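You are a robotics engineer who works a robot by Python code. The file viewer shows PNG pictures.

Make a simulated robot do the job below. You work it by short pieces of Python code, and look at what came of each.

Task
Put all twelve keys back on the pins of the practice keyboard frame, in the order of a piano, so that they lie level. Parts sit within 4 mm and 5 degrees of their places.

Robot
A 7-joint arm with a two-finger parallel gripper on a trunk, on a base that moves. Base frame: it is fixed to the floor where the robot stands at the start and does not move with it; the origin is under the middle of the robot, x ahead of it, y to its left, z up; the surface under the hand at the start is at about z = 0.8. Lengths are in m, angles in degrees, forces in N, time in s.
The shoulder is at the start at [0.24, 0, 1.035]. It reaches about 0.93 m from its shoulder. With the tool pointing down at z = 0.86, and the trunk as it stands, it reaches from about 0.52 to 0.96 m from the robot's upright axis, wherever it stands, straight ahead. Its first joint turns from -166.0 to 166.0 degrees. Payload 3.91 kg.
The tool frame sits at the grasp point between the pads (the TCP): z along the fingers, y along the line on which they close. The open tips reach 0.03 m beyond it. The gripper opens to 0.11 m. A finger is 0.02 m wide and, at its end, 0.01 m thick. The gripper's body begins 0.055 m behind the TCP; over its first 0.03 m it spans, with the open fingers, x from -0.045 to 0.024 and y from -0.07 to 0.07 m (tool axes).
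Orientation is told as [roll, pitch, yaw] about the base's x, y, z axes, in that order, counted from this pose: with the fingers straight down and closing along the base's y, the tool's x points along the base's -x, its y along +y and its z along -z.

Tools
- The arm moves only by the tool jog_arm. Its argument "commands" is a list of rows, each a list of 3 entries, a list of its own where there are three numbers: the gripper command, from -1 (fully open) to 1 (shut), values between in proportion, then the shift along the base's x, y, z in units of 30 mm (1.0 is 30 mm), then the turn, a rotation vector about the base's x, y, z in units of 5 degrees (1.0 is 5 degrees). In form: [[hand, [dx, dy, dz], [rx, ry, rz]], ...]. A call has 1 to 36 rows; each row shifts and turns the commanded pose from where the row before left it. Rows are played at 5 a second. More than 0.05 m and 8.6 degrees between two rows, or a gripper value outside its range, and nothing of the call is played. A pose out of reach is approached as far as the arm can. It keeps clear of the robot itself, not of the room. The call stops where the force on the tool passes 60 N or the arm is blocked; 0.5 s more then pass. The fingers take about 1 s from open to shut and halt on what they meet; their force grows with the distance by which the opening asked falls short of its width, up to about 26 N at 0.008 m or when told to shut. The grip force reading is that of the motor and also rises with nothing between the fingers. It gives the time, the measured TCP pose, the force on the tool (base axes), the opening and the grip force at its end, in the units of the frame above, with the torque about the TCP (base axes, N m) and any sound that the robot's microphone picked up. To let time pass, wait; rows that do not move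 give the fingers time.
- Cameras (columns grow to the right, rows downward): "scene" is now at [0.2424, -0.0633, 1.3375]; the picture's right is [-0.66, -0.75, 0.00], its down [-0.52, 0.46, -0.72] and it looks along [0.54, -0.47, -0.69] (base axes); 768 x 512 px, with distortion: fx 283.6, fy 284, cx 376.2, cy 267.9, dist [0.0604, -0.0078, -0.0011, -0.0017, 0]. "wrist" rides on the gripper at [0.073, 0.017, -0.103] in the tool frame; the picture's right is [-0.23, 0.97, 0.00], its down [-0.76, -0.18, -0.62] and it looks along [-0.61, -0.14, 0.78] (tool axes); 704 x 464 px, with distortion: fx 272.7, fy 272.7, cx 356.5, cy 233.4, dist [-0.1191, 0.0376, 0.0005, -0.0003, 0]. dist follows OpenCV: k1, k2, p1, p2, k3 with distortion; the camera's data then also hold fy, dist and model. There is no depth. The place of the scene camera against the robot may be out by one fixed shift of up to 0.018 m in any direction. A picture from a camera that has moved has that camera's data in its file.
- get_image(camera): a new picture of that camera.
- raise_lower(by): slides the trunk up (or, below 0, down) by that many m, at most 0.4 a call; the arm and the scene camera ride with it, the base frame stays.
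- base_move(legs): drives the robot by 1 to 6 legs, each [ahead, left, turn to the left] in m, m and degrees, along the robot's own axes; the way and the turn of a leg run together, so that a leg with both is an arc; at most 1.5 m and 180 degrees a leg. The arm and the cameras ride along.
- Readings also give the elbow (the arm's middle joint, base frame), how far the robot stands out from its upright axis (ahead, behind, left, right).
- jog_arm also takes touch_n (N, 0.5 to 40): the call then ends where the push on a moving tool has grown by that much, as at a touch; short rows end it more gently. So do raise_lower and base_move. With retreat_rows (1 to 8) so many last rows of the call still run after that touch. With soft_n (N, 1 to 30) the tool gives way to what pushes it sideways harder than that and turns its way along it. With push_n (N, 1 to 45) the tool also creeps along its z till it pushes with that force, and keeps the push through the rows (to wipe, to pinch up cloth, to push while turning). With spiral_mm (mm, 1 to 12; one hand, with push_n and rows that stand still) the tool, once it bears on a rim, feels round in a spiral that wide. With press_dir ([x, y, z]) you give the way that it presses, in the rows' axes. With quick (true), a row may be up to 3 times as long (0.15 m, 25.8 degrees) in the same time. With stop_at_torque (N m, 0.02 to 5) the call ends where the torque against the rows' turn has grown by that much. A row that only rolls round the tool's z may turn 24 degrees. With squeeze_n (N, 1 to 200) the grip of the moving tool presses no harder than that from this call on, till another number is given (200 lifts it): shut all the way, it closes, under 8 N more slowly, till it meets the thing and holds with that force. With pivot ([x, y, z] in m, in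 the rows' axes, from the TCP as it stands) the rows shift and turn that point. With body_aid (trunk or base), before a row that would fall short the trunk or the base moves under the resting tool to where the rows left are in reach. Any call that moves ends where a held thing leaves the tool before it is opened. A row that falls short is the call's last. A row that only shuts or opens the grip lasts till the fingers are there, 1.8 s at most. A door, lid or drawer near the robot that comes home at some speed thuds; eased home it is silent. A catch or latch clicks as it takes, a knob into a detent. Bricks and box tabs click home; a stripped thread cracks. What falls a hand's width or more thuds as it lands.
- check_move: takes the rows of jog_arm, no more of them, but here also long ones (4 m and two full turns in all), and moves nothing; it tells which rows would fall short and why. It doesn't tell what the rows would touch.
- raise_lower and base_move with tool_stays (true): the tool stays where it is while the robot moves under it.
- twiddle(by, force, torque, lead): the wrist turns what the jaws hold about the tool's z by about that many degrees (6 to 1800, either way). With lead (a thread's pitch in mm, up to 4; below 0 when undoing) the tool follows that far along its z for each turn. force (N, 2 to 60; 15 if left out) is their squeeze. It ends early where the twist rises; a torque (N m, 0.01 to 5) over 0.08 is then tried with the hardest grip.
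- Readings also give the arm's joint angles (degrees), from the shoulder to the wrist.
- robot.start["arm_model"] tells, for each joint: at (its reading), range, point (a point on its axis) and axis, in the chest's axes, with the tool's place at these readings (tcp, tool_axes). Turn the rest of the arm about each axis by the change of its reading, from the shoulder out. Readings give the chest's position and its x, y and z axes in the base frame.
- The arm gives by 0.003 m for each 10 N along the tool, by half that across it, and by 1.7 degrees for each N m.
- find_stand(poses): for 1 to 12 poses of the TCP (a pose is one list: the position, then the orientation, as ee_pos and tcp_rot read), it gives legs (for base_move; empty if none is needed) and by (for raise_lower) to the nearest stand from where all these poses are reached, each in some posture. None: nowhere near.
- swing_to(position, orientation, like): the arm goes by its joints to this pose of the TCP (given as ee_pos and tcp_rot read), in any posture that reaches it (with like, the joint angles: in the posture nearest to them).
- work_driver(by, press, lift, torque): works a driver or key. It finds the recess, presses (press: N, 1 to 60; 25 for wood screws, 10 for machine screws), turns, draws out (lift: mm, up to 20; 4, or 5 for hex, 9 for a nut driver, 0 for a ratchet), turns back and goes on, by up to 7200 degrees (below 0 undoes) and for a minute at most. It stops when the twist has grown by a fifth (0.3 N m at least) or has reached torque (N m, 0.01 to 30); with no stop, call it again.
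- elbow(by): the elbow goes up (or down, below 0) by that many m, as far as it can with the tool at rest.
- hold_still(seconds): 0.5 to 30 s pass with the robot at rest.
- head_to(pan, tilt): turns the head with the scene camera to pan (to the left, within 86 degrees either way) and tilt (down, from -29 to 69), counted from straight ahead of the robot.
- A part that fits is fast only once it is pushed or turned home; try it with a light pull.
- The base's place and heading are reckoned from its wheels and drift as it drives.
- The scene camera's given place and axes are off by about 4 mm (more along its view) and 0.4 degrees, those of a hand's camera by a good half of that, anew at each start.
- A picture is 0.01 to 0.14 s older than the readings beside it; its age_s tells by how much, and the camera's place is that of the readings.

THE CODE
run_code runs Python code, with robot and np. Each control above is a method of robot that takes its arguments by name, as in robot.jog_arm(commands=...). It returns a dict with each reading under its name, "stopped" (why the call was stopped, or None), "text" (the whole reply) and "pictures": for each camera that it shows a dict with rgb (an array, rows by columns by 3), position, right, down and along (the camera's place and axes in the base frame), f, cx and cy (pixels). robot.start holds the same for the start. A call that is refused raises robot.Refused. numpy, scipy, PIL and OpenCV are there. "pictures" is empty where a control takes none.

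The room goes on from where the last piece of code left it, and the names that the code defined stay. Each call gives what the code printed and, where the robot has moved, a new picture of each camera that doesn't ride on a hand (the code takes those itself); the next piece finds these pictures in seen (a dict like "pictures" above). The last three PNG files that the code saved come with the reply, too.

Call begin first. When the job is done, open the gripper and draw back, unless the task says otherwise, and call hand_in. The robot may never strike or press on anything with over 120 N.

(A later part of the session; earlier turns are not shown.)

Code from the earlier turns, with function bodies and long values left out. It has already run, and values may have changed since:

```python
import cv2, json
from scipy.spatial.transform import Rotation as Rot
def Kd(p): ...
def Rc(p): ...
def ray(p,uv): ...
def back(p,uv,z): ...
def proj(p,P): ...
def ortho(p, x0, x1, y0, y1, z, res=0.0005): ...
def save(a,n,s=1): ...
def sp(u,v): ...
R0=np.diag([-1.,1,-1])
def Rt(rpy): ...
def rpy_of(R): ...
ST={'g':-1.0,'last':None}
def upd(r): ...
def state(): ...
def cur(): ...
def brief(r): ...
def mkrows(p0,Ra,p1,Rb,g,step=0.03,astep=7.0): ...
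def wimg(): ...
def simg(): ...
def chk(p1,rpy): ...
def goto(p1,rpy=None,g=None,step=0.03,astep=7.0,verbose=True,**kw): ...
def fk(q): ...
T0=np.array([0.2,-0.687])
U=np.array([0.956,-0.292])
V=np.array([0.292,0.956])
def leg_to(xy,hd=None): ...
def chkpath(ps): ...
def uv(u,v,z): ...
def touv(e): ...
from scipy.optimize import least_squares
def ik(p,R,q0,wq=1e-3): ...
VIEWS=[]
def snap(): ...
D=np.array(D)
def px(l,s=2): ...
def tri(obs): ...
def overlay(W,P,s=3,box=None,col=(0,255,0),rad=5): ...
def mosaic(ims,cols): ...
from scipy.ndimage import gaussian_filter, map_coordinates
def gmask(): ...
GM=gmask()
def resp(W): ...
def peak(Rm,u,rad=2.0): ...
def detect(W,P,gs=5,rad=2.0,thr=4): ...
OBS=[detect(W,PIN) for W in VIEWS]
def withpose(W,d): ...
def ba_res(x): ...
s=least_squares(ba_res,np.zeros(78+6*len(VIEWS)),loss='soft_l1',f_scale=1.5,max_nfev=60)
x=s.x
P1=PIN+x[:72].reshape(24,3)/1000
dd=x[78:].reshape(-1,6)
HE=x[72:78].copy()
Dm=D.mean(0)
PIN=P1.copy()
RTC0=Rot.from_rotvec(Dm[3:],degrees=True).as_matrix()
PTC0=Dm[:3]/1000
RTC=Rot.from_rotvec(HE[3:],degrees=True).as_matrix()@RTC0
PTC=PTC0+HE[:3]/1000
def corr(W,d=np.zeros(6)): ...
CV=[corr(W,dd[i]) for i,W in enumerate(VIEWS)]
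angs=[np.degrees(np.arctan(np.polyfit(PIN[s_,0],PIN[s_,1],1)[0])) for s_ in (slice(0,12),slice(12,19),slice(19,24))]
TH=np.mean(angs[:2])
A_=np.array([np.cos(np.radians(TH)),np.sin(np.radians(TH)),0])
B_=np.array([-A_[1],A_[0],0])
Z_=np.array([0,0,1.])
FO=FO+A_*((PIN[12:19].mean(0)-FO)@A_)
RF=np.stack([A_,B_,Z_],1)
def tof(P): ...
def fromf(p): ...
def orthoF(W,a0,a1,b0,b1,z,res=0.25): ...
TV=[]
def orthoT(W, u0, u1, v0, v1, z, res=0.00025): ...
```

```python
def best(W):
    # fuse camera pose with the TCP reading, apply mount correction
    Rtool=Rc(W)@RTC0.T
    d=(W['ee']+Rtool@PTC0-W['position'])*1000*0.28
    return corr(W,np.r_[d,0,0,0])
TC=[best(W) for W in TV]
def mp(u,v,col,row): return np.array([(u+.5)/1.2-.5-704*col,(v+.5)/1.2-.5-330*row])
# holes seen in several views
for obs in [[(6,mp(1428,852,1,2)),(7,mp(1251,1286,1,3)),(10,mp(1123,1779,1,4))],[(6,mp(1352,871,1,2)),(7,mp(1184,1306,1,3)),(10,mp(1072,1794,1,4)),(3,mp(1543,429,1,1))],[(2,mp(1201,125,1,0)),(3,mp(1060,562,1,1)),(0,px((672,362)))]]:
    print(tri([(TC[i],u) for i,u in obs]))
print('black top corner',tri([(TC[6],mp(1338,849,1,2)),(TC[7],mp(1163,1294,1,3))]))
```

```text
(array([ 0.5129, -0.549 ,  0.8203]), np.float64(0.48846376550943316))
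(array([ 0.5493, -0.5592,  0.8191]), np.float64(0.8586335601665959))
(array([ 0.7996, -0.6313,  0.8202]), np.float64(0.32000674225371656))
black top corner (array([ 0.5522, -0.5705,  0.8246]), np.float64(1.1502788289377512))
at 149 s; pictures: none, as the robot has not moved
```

```python
ZK=0.820
def stitch(Ws,u0,u1,v0,v1,z,res=0.0004,mask=GM):
    a=np.arange(u0,u1,res); b=np.arange(v1,v0,-res); Bm,Am=np.meshgrid(b,a,indexing='ij')
    P=np.c_[T0+Am.reshape(-1,1)*U+Bm.reshape(-1,1)*V,np.full(Am.size,z)]
    out=np.zeros(Am.shape+(3,),np.uint8); sc=np.full(Am.shape,1e9)
    for W in Ws:
        c=(P-W['position'])@Rc(W); u=proj(W,P).reshape(Am.shape+(2,)).astype(np.float32)
        ok=(u[...,0]>1)&(u[...,0]<702)&(u[...,1]>1)&(u[...,1]<462)&((c[:,2]>0)&(np.hypot(c[:,0],c[:,1])<1.9*c[:,2])).reshape(Am.shape)
        ok&=~mask[np.clip(u[...,1],0,463).astype(int),np.clip(u[...,0],0,703).astype(int)]
        d=P-W['position']; s_=(np.abs(d[:,:2]@U)*2+np.abs(d[:,:2]@V)*0.7+np.abs(d[:,2])).reshape(Am.shape)
        m=ok&(s_<sc); im=cv2.remap(W['rgb'],u[...,0],u[...,1],cv2.INTER_CUBIC); out[m]=im[m]; sc[m]=s_[m]
    return out
o=stitch(TC,0.08,0.62,0.02,0.35,ZK,0.0003); save(o,'o.png'); print(o.shape)
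```

```text
(1100, 1801, 3)
at 149 s; pictures: o.png
```

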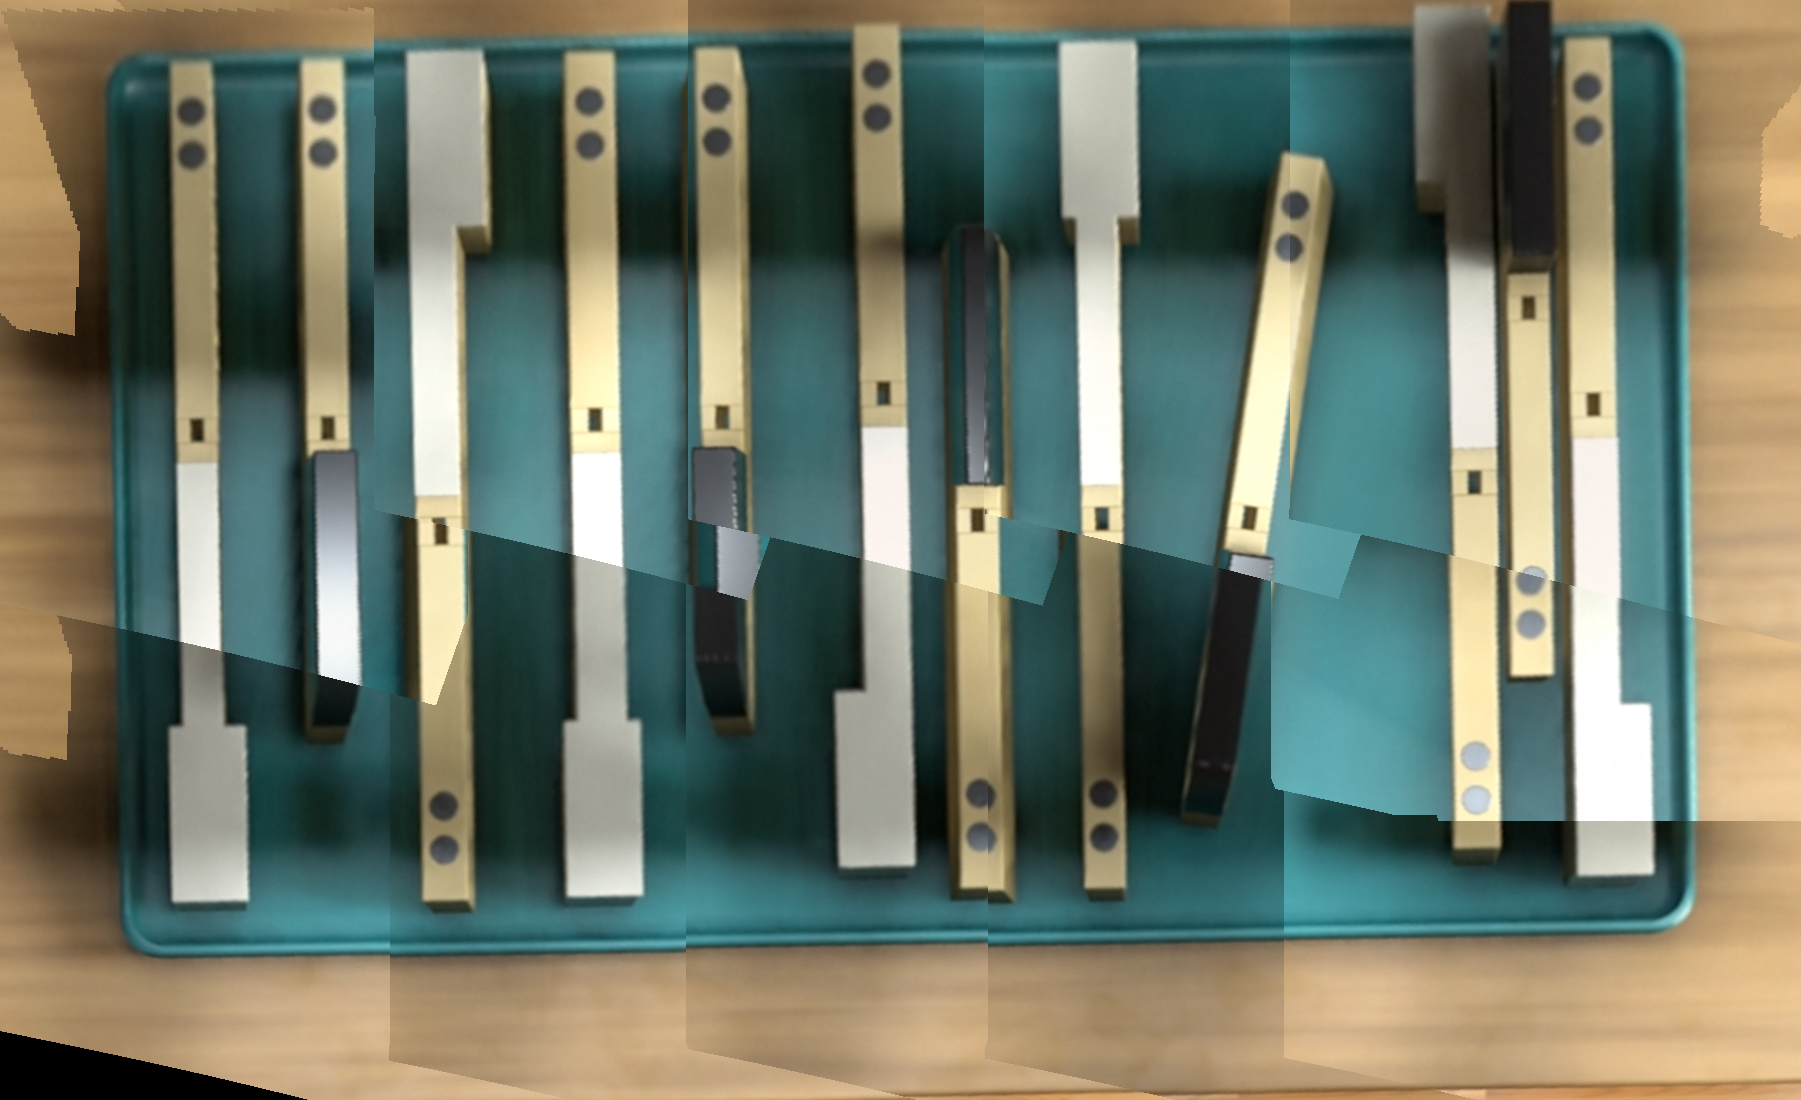

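```python
a,b=CV[5],CV[-1]
def T(l): 
    X,e=tri([(CV[i],px(u)) for i,u in l]); return tof(X).round(1),round(e,2)
print('front felt back corner B side',T([(5,(486,316)),(1,(543,438))]), 'front corner',T([(5,(397,142)),(1,(473,313)),(0,(502,272))]))
print('cheek B front outer',T([(5,(282,77)),(1,(394,288)),(0,(443,243))]),'inner',T([(5,(311,65)),(1,(414,280)),(0,(466,235))]))
print('cheek C front outer',T([(1,(933,138)),(0,(886,119))]),'inner',T([(1,(899,143)),(0,(858,124))]))
save(mosaic([CV[5]['rgb'][170:260,250:480],CV[-1]['rgb'][70:170,240:480],CV[7]['rgb'][0:130,230:500],CV[7]['rgb'][150:280,230:500]],2),'a.png',3.5)
save(CV[7]['rgb'],'b.png',2)
save(mosaic([orthoF(CV[i],-110,110,-30,30,z) for z in (832,835,838) for i in (5,16)],2),'c.png')
```

```text
front felt back corner B side (array([ 81.4, -63.2, 827.3]), np.float64(0.73)) front corner (array([  83.6, -128.2,  824.8]), np.float64(0.64))
cheek B front outer (array([  93.6, -151.8,  847.4]), np.float64(0.75)) inner (array([  82.9, -152.1,  848.4]), np.float64(1.84))
cheek C front outer (array([ -96.4, -150.6,  842.9]), np.float64(0.13)) inner (array([ -85.7, -151.3,  842.7]), np.float64(0.01))
at 149 s; pictures: a.png, b.png, c.png
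```

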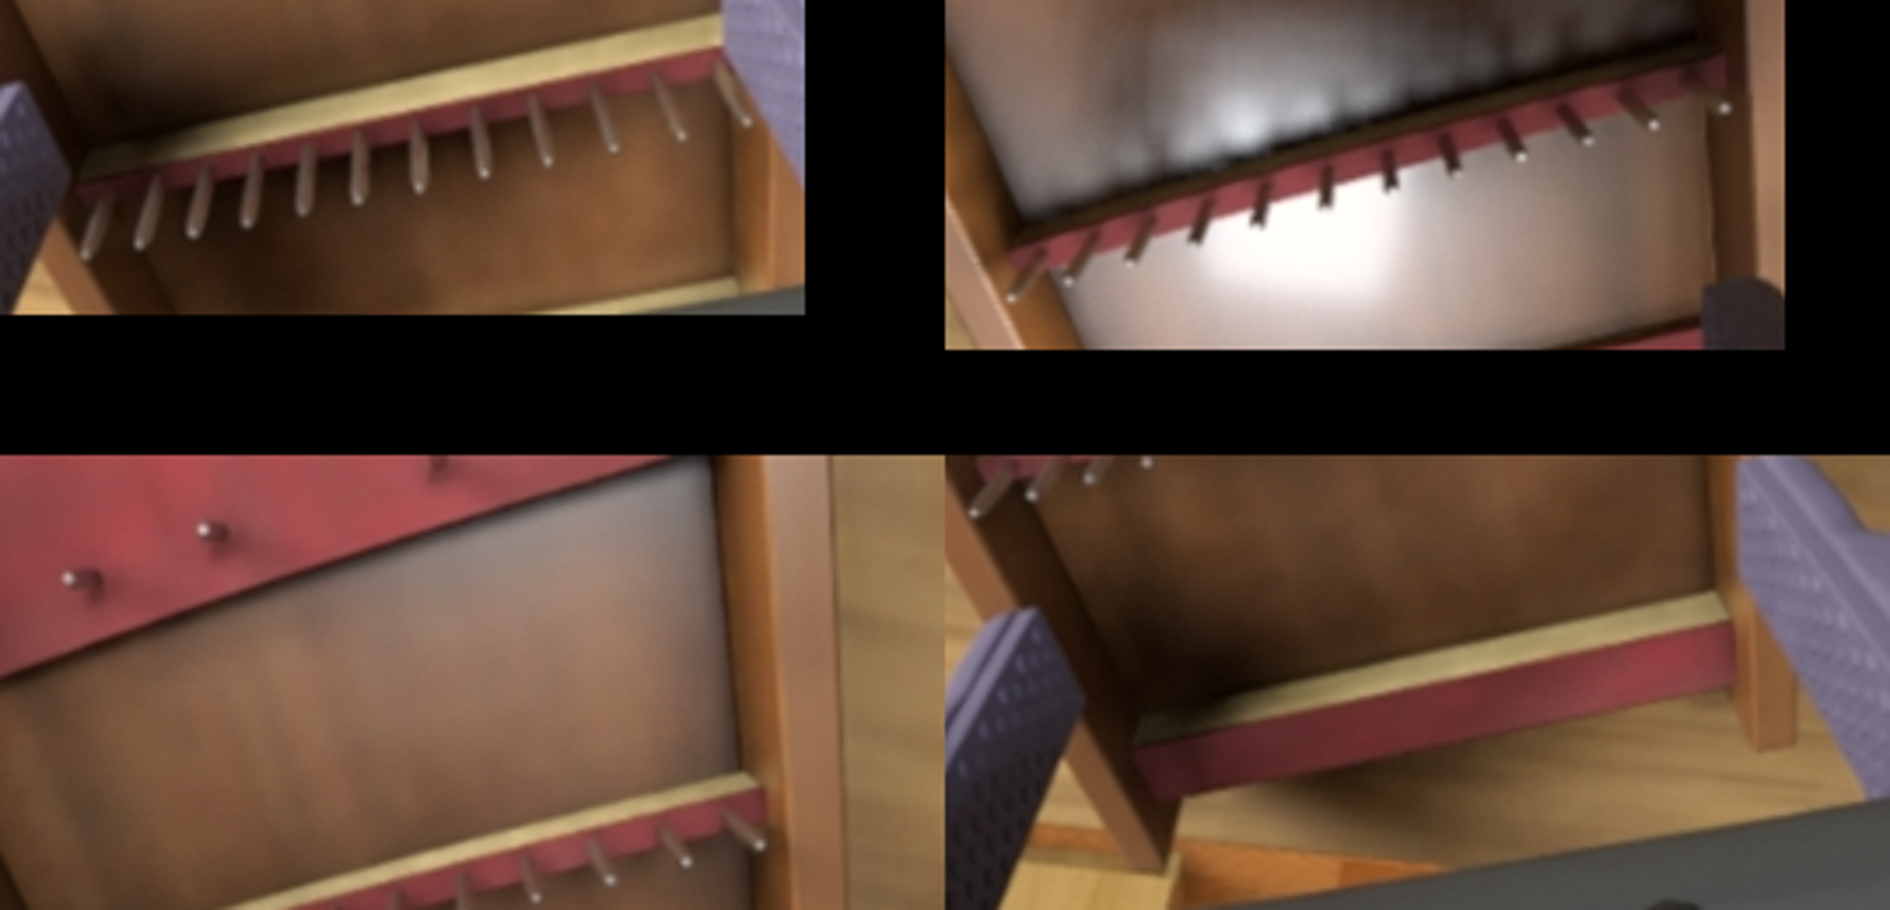

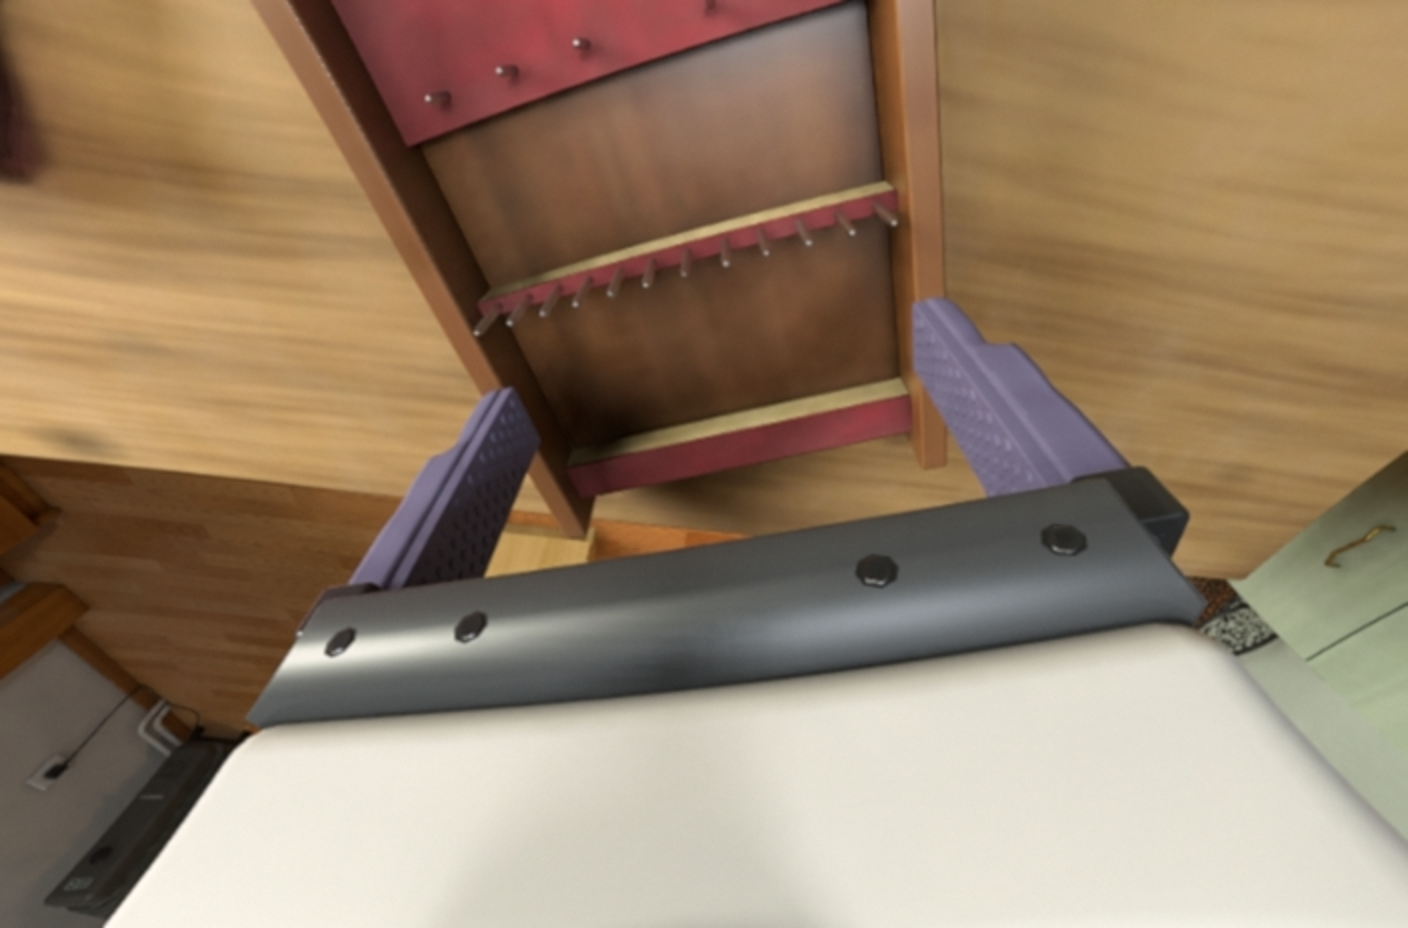

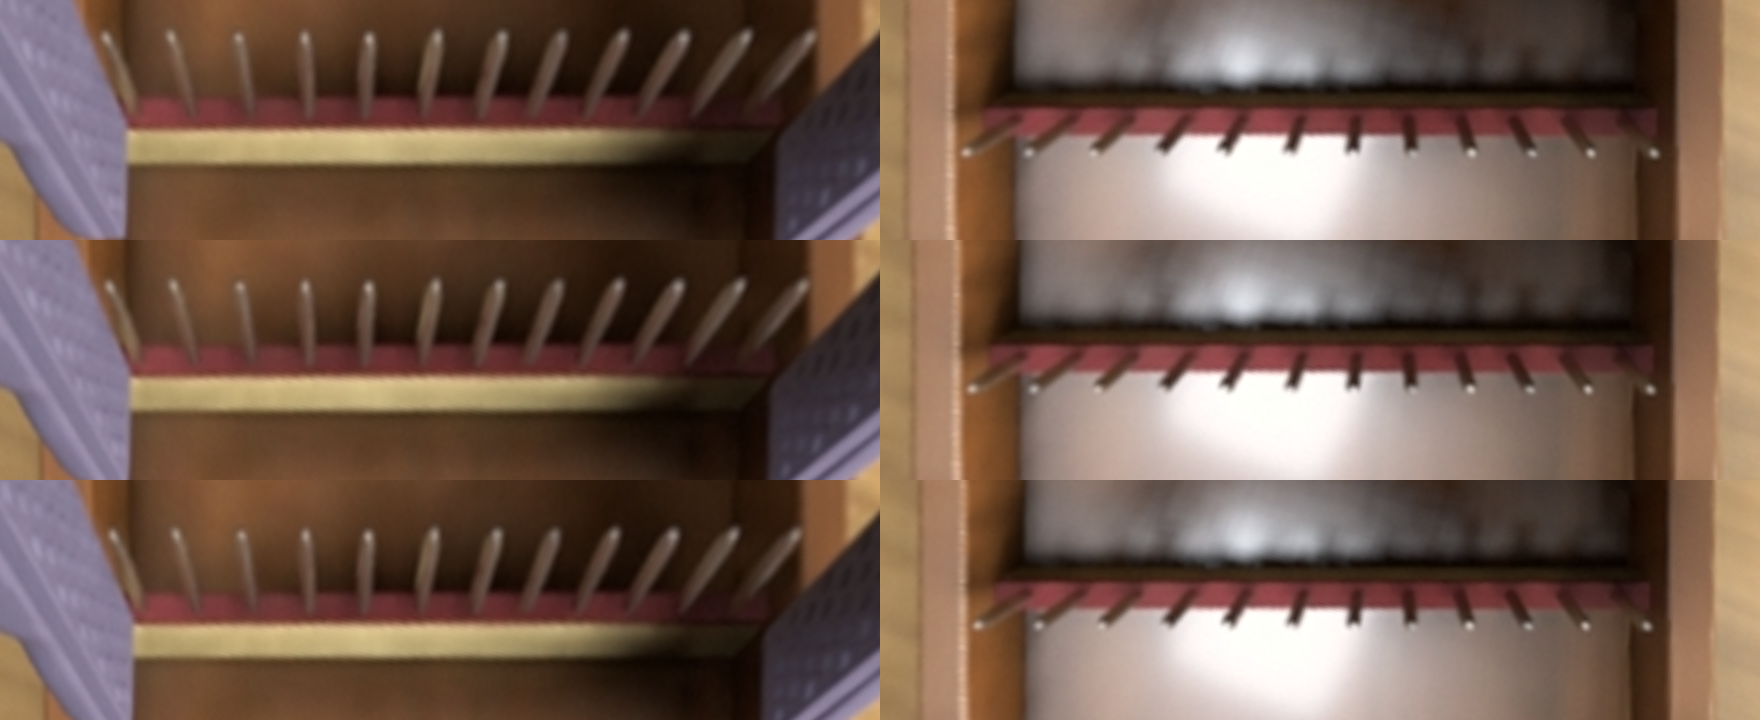

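```python
PF=tof(PIN); PF[:12,1]=0; PF[:12,2]=860.1; PF[12:19,1]=-117.85; PF[19:,1]=-73.0; PF[12:,2]=841.4
PF[:12,0]=[-75.05,-61.3,-47,-32.75,-19.0,-4.5,9.3,22.3,35.3,48.35,61.3,75.05]; PF[12:19,0]=np.arange(-3,4)*23.5; PF[19:,0]=PF[[1,3,6,8,10],0]
PINW=fromf(PF)
def tool_of(Wc):
    R=Rc(Wc)@RTC.T; return Wc['position']-R@PTC,R
def pnp(W,idx=None,gs=4,verbose=False):
    Wc=best(W); idx=list(range(24)) if idx is None else list(idx)
    d=np.zeros(6)
    for it in range(2):
        o=detect(withpose(Wc,d),PINW[idx],gs=gs if it==0 else 0.5,rad=2.0 if it==0 else 1.2); ks=list(o)
        if len(ks)<3: return Wc,None,0
        Pk=PINW[idx][ks]; uk=np.array([o[k] for k in ks])
        f=lambda d: np.r_[((proj(withpose(Wc,d),Pk)-uk)/0.2).ravel(),d/np.array([.6,.6,.6,.05,.05,.05])]
        s=least_squares(f,d,loss='soft_l1',f_scale=1.5); d=s.x
    return withpose(Wc,d),d,len(ks)
def rel(dp=(0,0,0),rv=(0,0,0),g=None,n=1,hold=1,**kw):
    if g is not None: ST['g']=g
    rows=[[ST['g'],[float(a)/n/0.03 for a in dp],[float(a)/n/5 for a in rv]] for _ in range(n)]+[[ST['g'],[0,0,0],[0,0,0]]]*hold
    return upd(robot.jog_arm(commands=rows,**kw))
def fr_rpy(R): return Rot.from_matrix(RF.T@R@R0.T@Rot.from_euler('z',-90,degrees=True).as_matrix()).as_rotvec(degrees=True)
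r=goto(uv(0.25,0.25,0.97),[0,0,80])
r=goto(fromf([0,-30,930]),[0,0,90+TH])
def show():
    W=snap(); Wp,d,n=pnp(W); p,R=tool_of(Wp); print('tool',tof(p).round(2),fr_rpy(R).round(2),'| read',tof(tool_of(best(W))[0]).round(2),n,W['q']); return W
show()
for dp,rv in [((0,0,0),(0,0,0)),((0.5,0,0),(0,0,0)),((0.5,0,0),(0,0,0)),((-0.5,0,0),(0,0,0)),((0,0.5,0),(0,0,0)),((0,0,0),(0,0,0.3)),((0,0,0),(0,0,-0.3)),((0,0,-10),(0,0,0)),((0,0,-10),(0,0,0)),((0,0,20),(0,0,0)),((30,0,0),(0,0,0)),((-30,0,0),(0,0,0))]:
    rel(RF@np.array(dp)/1000,RF@np.array(rv)); print(dp,rv,end=' '); show()
```

```text
t=149.8 pos=[0.511, -0.5203, 0.97] rot=[0.0, 0.2, 79.8] F=[0.6, -0.1, -0.1] M=[-0.02, 0.03, 0.04] w=0.1099 ff=0.1 stop=None
t=153.0 pos=[0.804, -0.2746, 0.9299] rot=[-0.1, 0.2, 97.5] F=[0.0, 0.7, 0.3] M=[0.02, 0.01, 0.01] w=0.1099 ff=0.1 stop=None
tool [ -0.44 -31.69 929.57] [ 0.34 -0.23  0.33] | read [  0.08 -31.18 929.13] 19 [-59.1  97.2  83.1  86.   83.6  97.4  37.8]
(0, 0, 0) (0, 0, 0) tool [ -0.51 -31.72 929.6 ] [ 0.34 -0.23  0.33] | read [ -0.03 -31.28 929.12] 19 [-59.1  97.2  83.1  86.   83.6  97.4  37.7]
(0.5, 0, 0) (0, 0, 0) tool [ -0.5  -31.72 929.56] [ 0.34 -0.22  0.33] | read [ -0.03 -31.28 929.12] 19 [-59.1  97.2  83.1  86.   83.6  97.4  37.7]
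(0.5, 0, 0) (0, 0, 0) tool [  0.84 -31.24 929.61] [ 0.27 -0.26  0.28] | read [  0.8 -31.5 929.5] 19 [-59.   97.2  83.1  85.7  83.6  97.4  38. ]
(-0.5, 0, 0) (0, 0, 0) tool [  0.41 -32.01 929.69] [ 0.2  -0.22  0.31] | read [  0.69 -32.04 929.15] 19 [-59.   97.2  83.1  85.8  83.6  97.4  37.8]
(0, 0.5, 0) (0, 0, 0) tool [ -0.12 -30.81 929.64] [ 0.29 -0.28  0.28] | read [ -0.53 -31.29 929.9 ] 19 [-59.2  97.2  83.1  85.9  83.6  97.4  37.9]
(0, 0, 0) (0, 0, 0.3) tool [ -0.06 -30.85 929.63] [ 0.28 -0.28  0.83] | read [  0.12 -30.94 930.22] 19 [-59.2  97.2  83.1  85.9  83.6  97.4  37.4]
(0, 0, 0) (0, 0, -0.3) tool [ -0.05 -30.81 929.65] [ 0.29 -0.25  0.27] | read [  0.72 -30.78 929.43] 19 [-59.2  97.2  83.1  85.9  83.6  97.4  37.9]
(0, 0, -10) (0, 0, 0) tool [  0.02 -30.81 919.88] [ 0.17 -0.19  0.31] | read [  0.44 -30.38 920.3 ] 19 [-59.3  96.5  83.7  86.3  84.2  96.7  37.7]
(0, 0, -10) (0, 0, 0) tool [ -0.26 -30.84 909.75] [ 0.29 -0.25  0.31] | read [ -0.16 -30.94 909.29] 18 [-59.4  95.8  84.4  86.8  84.8  95.9  37.6]
(0, 0, 20) (0, 0, 0) tool [  0.28 -31.21 929.39] [ 0.38 -0.23  0.32] | read [  0.07 -31.2  928.16] 19 [-59.1  97.3  83.2  85.9  83.5  97.3  37.9]
(30, 0, 0) (0, 0, 0) tool [ 29.54 -31.23 929.02] [ 0.28 -0.31  0.33] | read [ 29.99 -31.58 928.64] 16 [-55.6  97.4  84.1  78.   84.3  97.3  42.3]
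(-30, 0, 0) (0, 0, 0) tool [ -0.24 -31.43 928.88] [ 0.24 -0.26  0.29] | read [  0.86 -31.95 928.72] 19 [-59.1  97.4  83.4  86.   83.4  97.1  37.8]
at 167 s; pictures: scene
```

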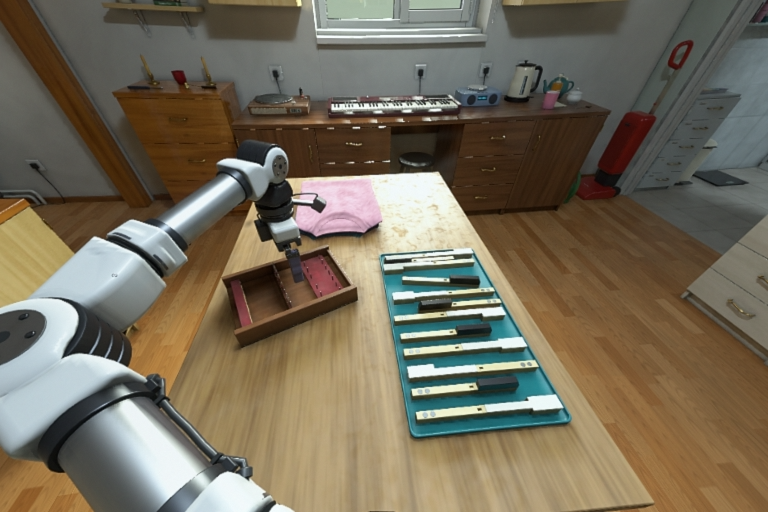

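```python
def gw(w): return float(np.clip(1-w/55.0,-1,1))
CMD={}
def sync():
    W=snap(); p,R=tool_of(best(W)); CMD['p']=p; CMD['R']=R; return W
def mv(p1,R1=None,g=None,step=0.03,astep=7.0,hold=0,verbose=True,**kw):
    if g is not None: ST['g']=g
    R1=CMD['R'] if R1 is None else (Rt(R1) if np.ndim(R1)==1 else R1)
    rows=mkrows(CMD['p'],CMD['R'],p1,R1,ST['g'],step,astep)+[[ST['g'],[0,0,0],[0,0,0]]]*hold
    bad=False
    for i in range(0,len(rows),36):
        r=upd(robot.jog_arm(commands=rows[i:i+36],**kw))
        L=r['text'].split('\n')
        for l in L:
            if any(k in l for k in('out of reach','sound','heard','stopped','commanded pose','left the')): print('   !!',l)
        if 'out of reach' in r['text'] or r['stopped']: bad=True; break
    if bad: sync()
    else: CMD['p']=np.array(p1,float); CMD['R']=R1
    r['bad']=bad
    if verbose: print(brief(r))
    return r
def grip(w,hold=1,**kw):
    ST['g']=gw(w); r=upd(robot.jog_arm(commands=[[ST['g'],[0,0,0],[0,0,0]]]*hold,**kw)); return r
CMD['p']=fromf([0,-31.2,929.4]); CMD['R']=Rot.from_rotvec(RF@np.array([0.28,-0.25,0.31]),degrees=True).as_matrix()@Rt([0,0,90+TH])
r=mv(fromf([0,-30,930]),[0,0,90+TH],hold=1); show()
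r=grip(14,hold=2); print(brief(r)); W=show(); WF14=W
save(W['rgb'],'a.png',2)
r=mv(uv(0.25,0.42,0.93),[0,0,73])
r=mv(uv(0.25,0.42,0.845),hold=1)
r=mv(uv(0.25,0.42,0.822),step=0.001,touch_n=3); print(r['text'])
W=snap(); print(tool_of(best(W))[0]); save(W['rgb'],'b.png',2)
```

```text
t=167.2 pos=[0.8038, -0.2733, 0.9301] rot=[0.0, 0.1, 97.4] F=[0.0, -0.2, -0.6] M=[-0.03, 0.0, 0.0] w=0.1099 ff=0.0 stop=None
tool [ -0.31 -29.95 929.88] [-0.14  0.08  0.3 ] | read [ -0.26 -29.66 929.89] 19 [-59.4  97.3  83.1  85.9  83.1  97.2  38.1]
t=169.2 pos=[0.8039, -0.2736, 0.93] rot=[0.0, 0.1, 97.4] F=[0.1, 0.6, -0.4] M=[-0.01, 0.0, 0.0] w=0.0139 ff=0.1 stop=None
tool [ -0.32 -29.99 929.85] [-0.16  0.09  0.28] | read [ -0.26 -29.73 929.89] 15 [-59.4  97.3  83.1  85.9  83.1  97.2  38.1]
t=172.0 pos=[0.5611, -0.3582, 0.9297] rot=[0.1, 0.1, 73.1] F=[0.9, 0.1, 0.0] M=[0.01, 0.03, 0.01] w=0.0139 ff=0.0 stop=None
t=173.2 pos=[0.5615, -0.3594, 0.845] rot=[0.1, 0.1, 73.1] F=[0.1, 0.6, -0.2] M=[0.0, 0.01, 0.01] w=0.0139 ff=0.2 stop=None
   !! stopped in row 17: the force on the tool changed by as much as was asked; the commanded pose now lies on the row's line, as far along as the tool got
t=177.1 pos=[0.5623, -0.358, 0.8295] rot=[0.1, 0.1, 73.1] F=[0.5, -0.9, 0.2] M=[0.01, 0.03, -0.01] w=0.0139 ff=0.0 stop=stopped in row 17: the force on the tool changed by as much as was asked; the commanded pose now lies on the row's line, as far along as the tool got
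time_s: 177.1
ee_pos: [0.5623, -0.358, 0.8295]
tcp_rot: [0.1, 0.1, 73.1]
contact_force: [0.5, -0.9, 0.2]
moment: [0.01, 0.03, -0.01]
gripper_width: 0.0139
finger_force: 0.0
joint angles: [-68.4, 90.8, 90.5, 135.4, 89.7, 89.1, 22.7]
elbow: [0.4907, -0.0047, 1.0411]
joints allow a turn about the tool's z of: [150.0, -190.0]
trunk travel left (down, up): [-0.551, 0.132]
robot x, y, heading: [0.0064, -0.1925, -17.3]
stands out: [0.634, 0.34, 0.384, 0.34]
chest position: [0.1423, -0.2324, 1.036]
chest axes: [[0.9555, -0.295, 0.0], [0.295, 0.9555, 0.0], [0.0, 0.0, 1.0]]
head pan, tilt: [-5.0, 41.9]
stops so far: 1
stopped in row 17: the force on the tool changed by as much as was asked; the commanded pose now lies on the row's line, as far along as the tool got
[ 0.5625 -0.3586  0.8292]
at 178 s; pictures: scene, a.png, b.png
```

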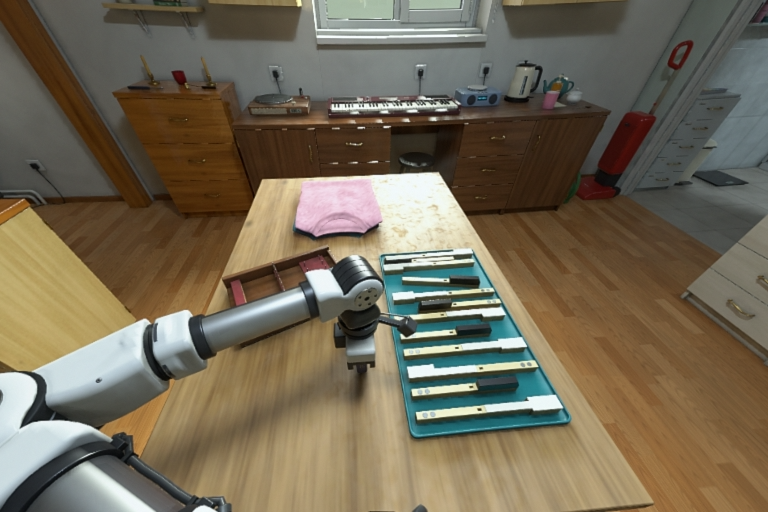

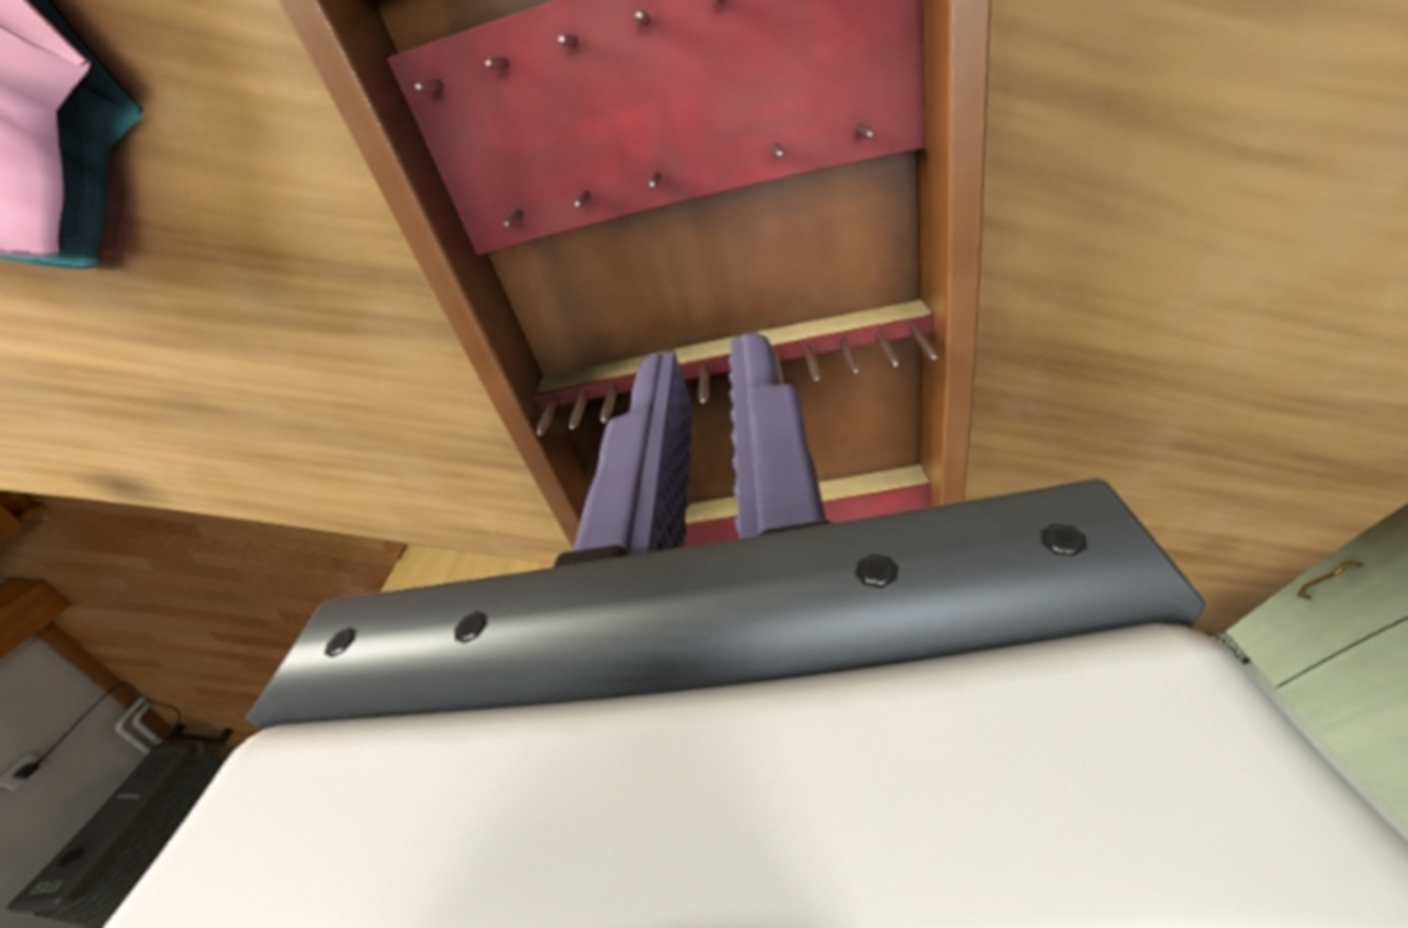

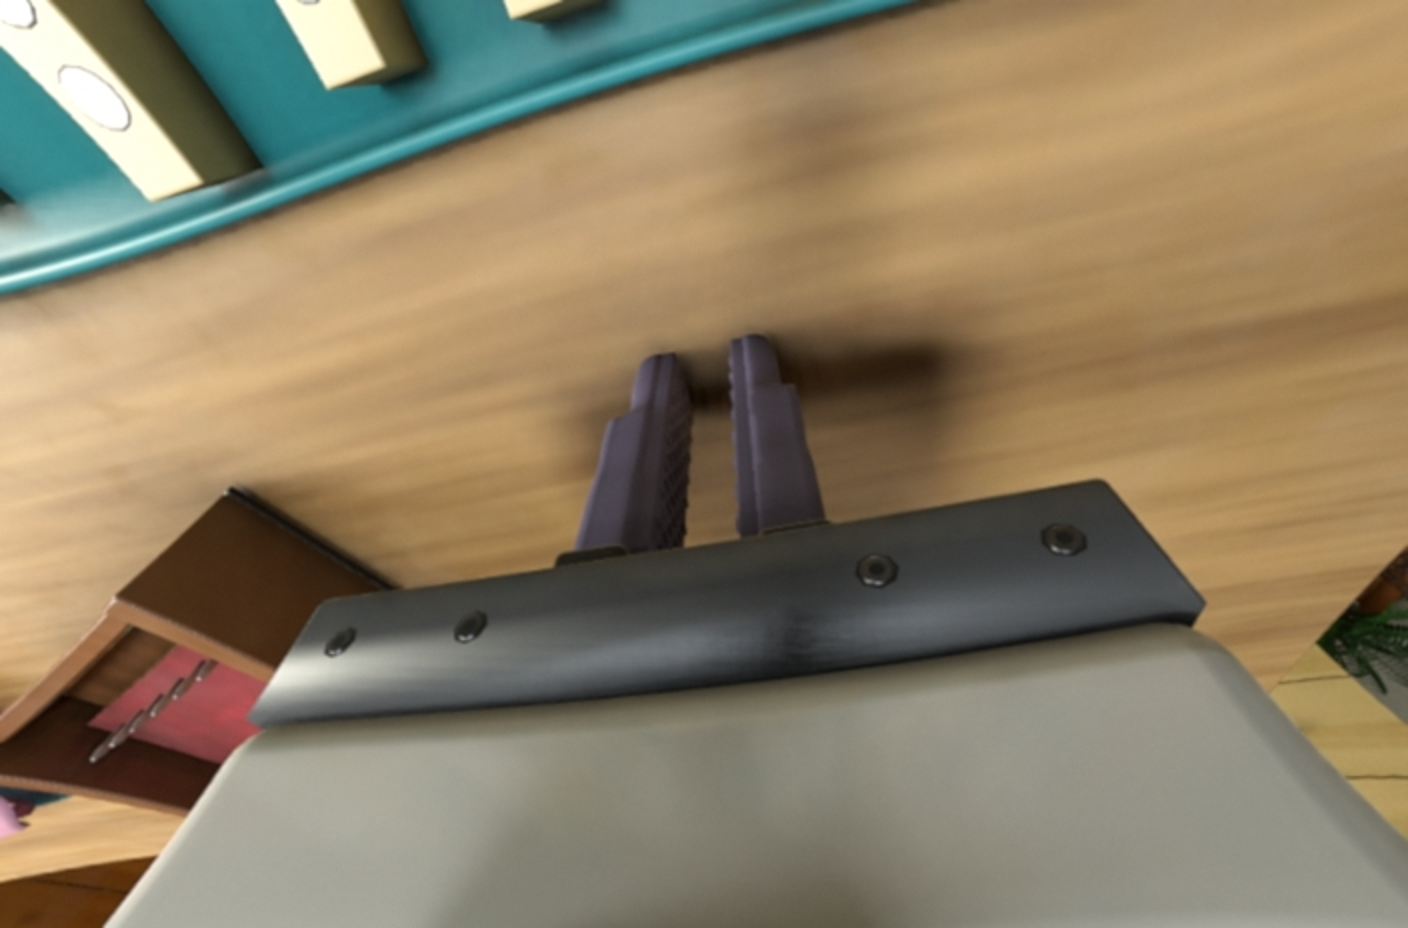

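```python
def o2w(x,y): return np.array(uv(0.08+x*0.0003,0.35-y*0.0003,ZK))
# hole and rear-weight pixel in the stitched view
KT={0:((197,430),(191,111)),1:((327,428),(322,109)),2:((440,531),(444,850)),3:((595,420),(590,101)),4:((722,417),(716,98)),5:((883,393),(876,74)),
    6:((977,519),(981,838)),7:((1101,518),(1104,837)),8:((1249,518),(1294,204)),9:((1474,481),(1477,800)),10:((1528,307),(1531,624)),11:((1593,405),(1587,87))}
KEY={}
for k,(h,w_) in KT.items():
    H,Wt=o2w(*h),o2w(*w_); d=Wt-H; KEY[k]=dict(h=H,yaw=np.degrees(np.arctan2(d[1],d[0]))%360); print(k,H,round(KEY[k]['yaw'],1),np.linalg.norm(d).round(4))
def kax(yaw): 
    b=np.array([np.cos(np.radians(yaw)),np.sin(np.radians(yaw)),0]); return np.stack([np.cross(b,Z_),b,Z_],1)
r=mv(uv(0.25,0.42,0.90),verbose=False); grip(2)
r=mv(uv(0.485,0.14,0.90),[0,0,73],verbose=False); r=mv(uv(0.485,0.14,0.842),hold=1,verbose=False)
r=mv(uv(0.485,0.14,0.826),step=0.001,touch_n=2.5); print('tray floor tcp',CMD['p'])
r=mv(uv(0.485,0.14,0.90),verbose=False)
K=KEY[3]; P=K['h']+kax(K['yaw'])[:,1]*0.022
r=mv(P+[0,0,0.08],[0,0,K['yaw']],verbose=False); r=mv(P+[0,0,0.038],hold=1,verbose=False)
r=mv(P+[0,0,0.024],step=0.001,touch_n=2.5); print('key top tcp',CMD['p'])
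r=mv(P+[0,0,0.06],verbose=False); grip(60)
Rv=Rot.from_rotvec(kax(K['yaw'])[:,0]*np.radians(-15)).as_matrix()@Rt([0,0,K['yaw']])
pc=K['h']+[0,0,0.165]; r=mv(pc-Rv@PTC,Rv,hold=1); W=snap(); Wc=best(W); print(Wc['position']-K['h'],Wc['along'])
def orthoK(W,h,Rk,a0,a1,b0,b1,z=0,res=0.1):
    a=np.arange(a0,a1,res); b=np.arange(b1,b0,-res); Bm,Am=np.meshgrid(b,a,indexing='ij')
    u=proj(W,h+np.c_[Am.ravel(),Bm.ravel(),np.full(Am.size,z)]@Rk.T/1000).reshape(Am.shape+(2,)).astype(np.float32)
    return cv2.remap(W['rgb'],u[...,0],u[...,1],cv2.INTER_CUBIC)
save(W['rgb'],'a.png',2); save(orthoK(Wc,K['h'],kax(K['yaw']),-15,15,-15,15,0,0.04),'b.png')
```

```text
0 [ 0.3975 -0.5163  0.82  ] 74.1 0.0957
1 [ 0.435  -0.5272  0.82  ] 73.9 0.0957
2 [ 0.4584 -0.5666  0.82  ] 253.7 0.0957
3 [ 0.5125 -0.5483  0.82  ] 73.9 0.0957
4 [ 0.5492 -0.5586  0.82  ] 74.1 0.0957
5 [ 0.5975 -0.5658  0.82  ] 74.3 0.0957
6 [ 0.6134 -0.6102  0.82  ] 253.7 0.0957
7 [ 0.6491 -0.6208  0.82  ] 253.6 0.0957
8 [ 0.6915 -0.6337  0.82  ] 64.9 0.0951
9 [ 0.7593 -0.6428  0.82  ] 253.6 0.0957
10 [ 0.79   -0.5977  0.82  ] 253.6 0.0951
11 [ 0.8001 -0.6315  0.82  ] 74.1 0.0954
   !! stopped in row 13: the force on the tool changed by as much as was asked; the commanded pose now lies on the row's line, as far along as the tool got
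t=187.1 pos=[0.7033, -0.6956, 0.8336] rot=[0.1, 0.1, 73.1] F=[-0.2, 1.0, 1.5] M=[0.0, -0.02, 0.0] w=0.0 ff=21.0 stop=stopped in row 13: the force on the tool changed by as much as was asked; the commanded pose now lies on the row's line, as far along as the tool got
tray floor tcp [ 0.7039 -0.6954  0.8336]
   !! stopped in row 10: the force on the tool changed by as much as was asked; the commanded pose now lies on the row's line, as far along as the tool got
t=194.1 pos=[0.5183, -0.5258, 0.8521] rot=[-0.2, 0.3, 73.9] F=[-0.2, 0.0, 0.2] M=[0.01, 0.0, -0.01] w=0.0 ff=20.7 stop=stopped in row 10: the force on the tool changed by as much as was asked; the commanded pose now lies on the row's line, as far along as the tool got
key top tcp [ 0.5187 -0.5262  0.8527]
t=197.4 pos=[0.5424, -0.5106, 0.866] rot=[-0.1, 14.6, 73.9] F=[-0.2, -0.5, 0.0] M=[-0.02, 0.04, 0.01] w=0.0601 ff=0.0 stop=None
[-0.0017 -0.001   0.1642] [ 0.2499  0.3413 -0.9061]
at 198 s; pictures: scene, a.png, b.png
```

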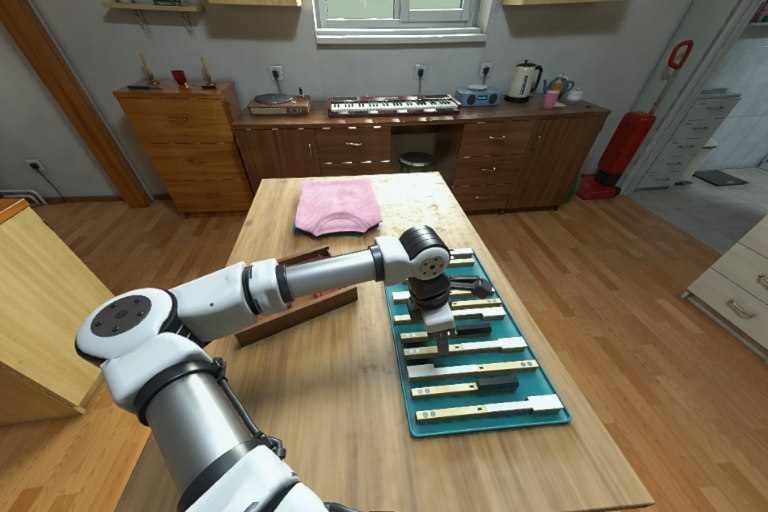

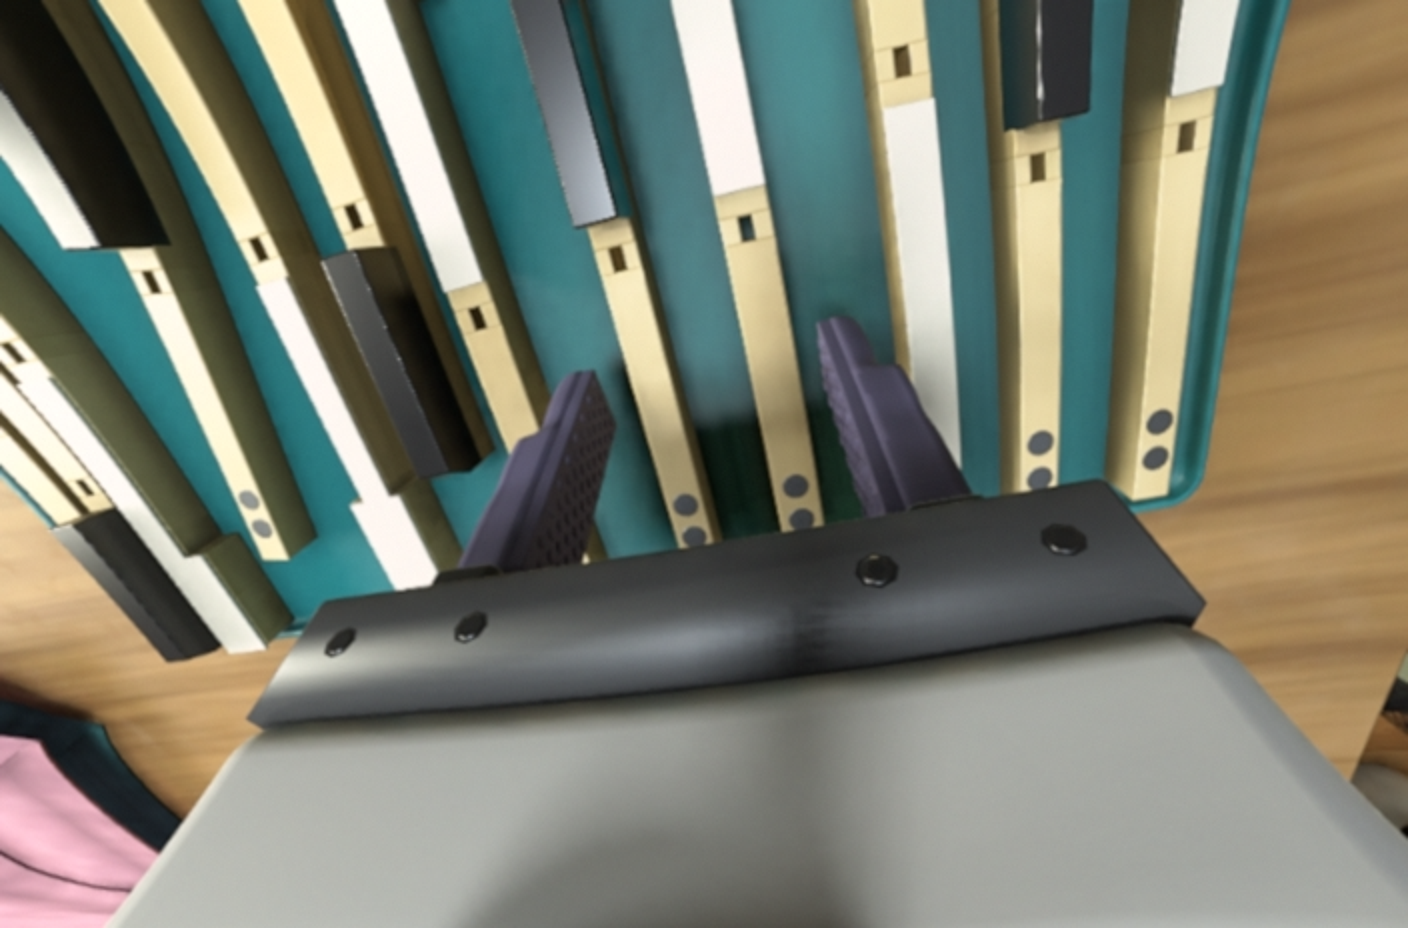

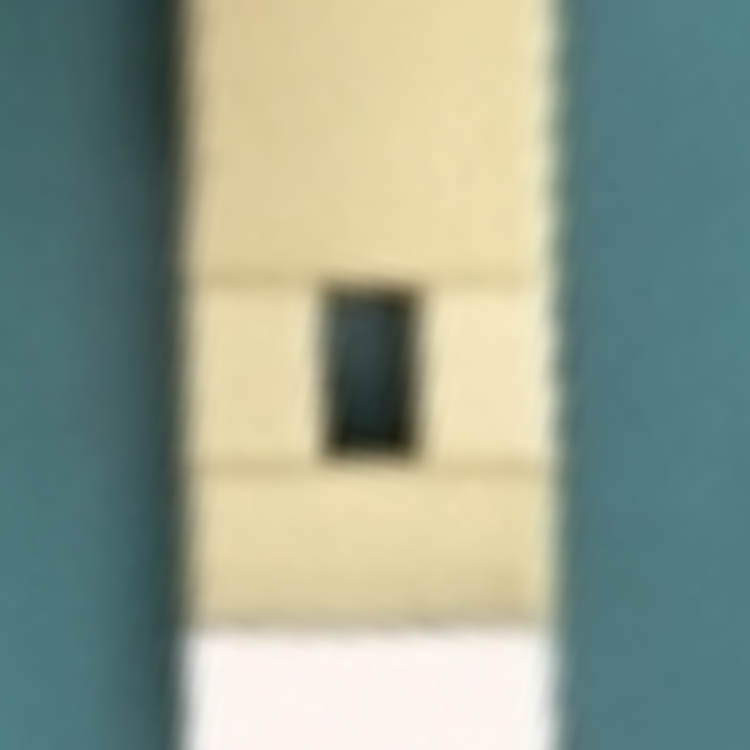

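```python
def camT(W):
    V_=dict(W); V_['position']=PTC.copy(); V_['right'],V_['down'],V_['along']=RTC.T; return V_
def fingerpts(w):
    return np.array([[sx*10,sy*(w/2+t),z] for sx in(1,-1) for sy in (1,-1) for t,z in((0,30),(10,30),(0,20),(0,10),(0,0))])/1000
ims=[]
Wo=VIEWS[5]
for Wx,w,boxes in [(Wo,109.9,[(225,180,285,240),(440,135,500,195)]),(WF14,13.9,[(300,160,360,220),(350,155,410,215)])]:
    for b in boxes: ims.append(overlay(camT(Wx),fingerpts(w),s=10,box=b,rad=4))
save(mosaic(ims,2),'a.png')
print(back(camT(Wo),px([(512,389),(539,440),(913,304),(913,365)]),0.03)*1000)
```

```text
[[  9.6593 -55.4187  30.    ]
 [ -8.8851 -55.2674  30.    ]
 [  9.8124  56.3917  30.    ]
 [ -8.2502  56.0948  30.    ]]
at 198 s; pictures: a.png
```

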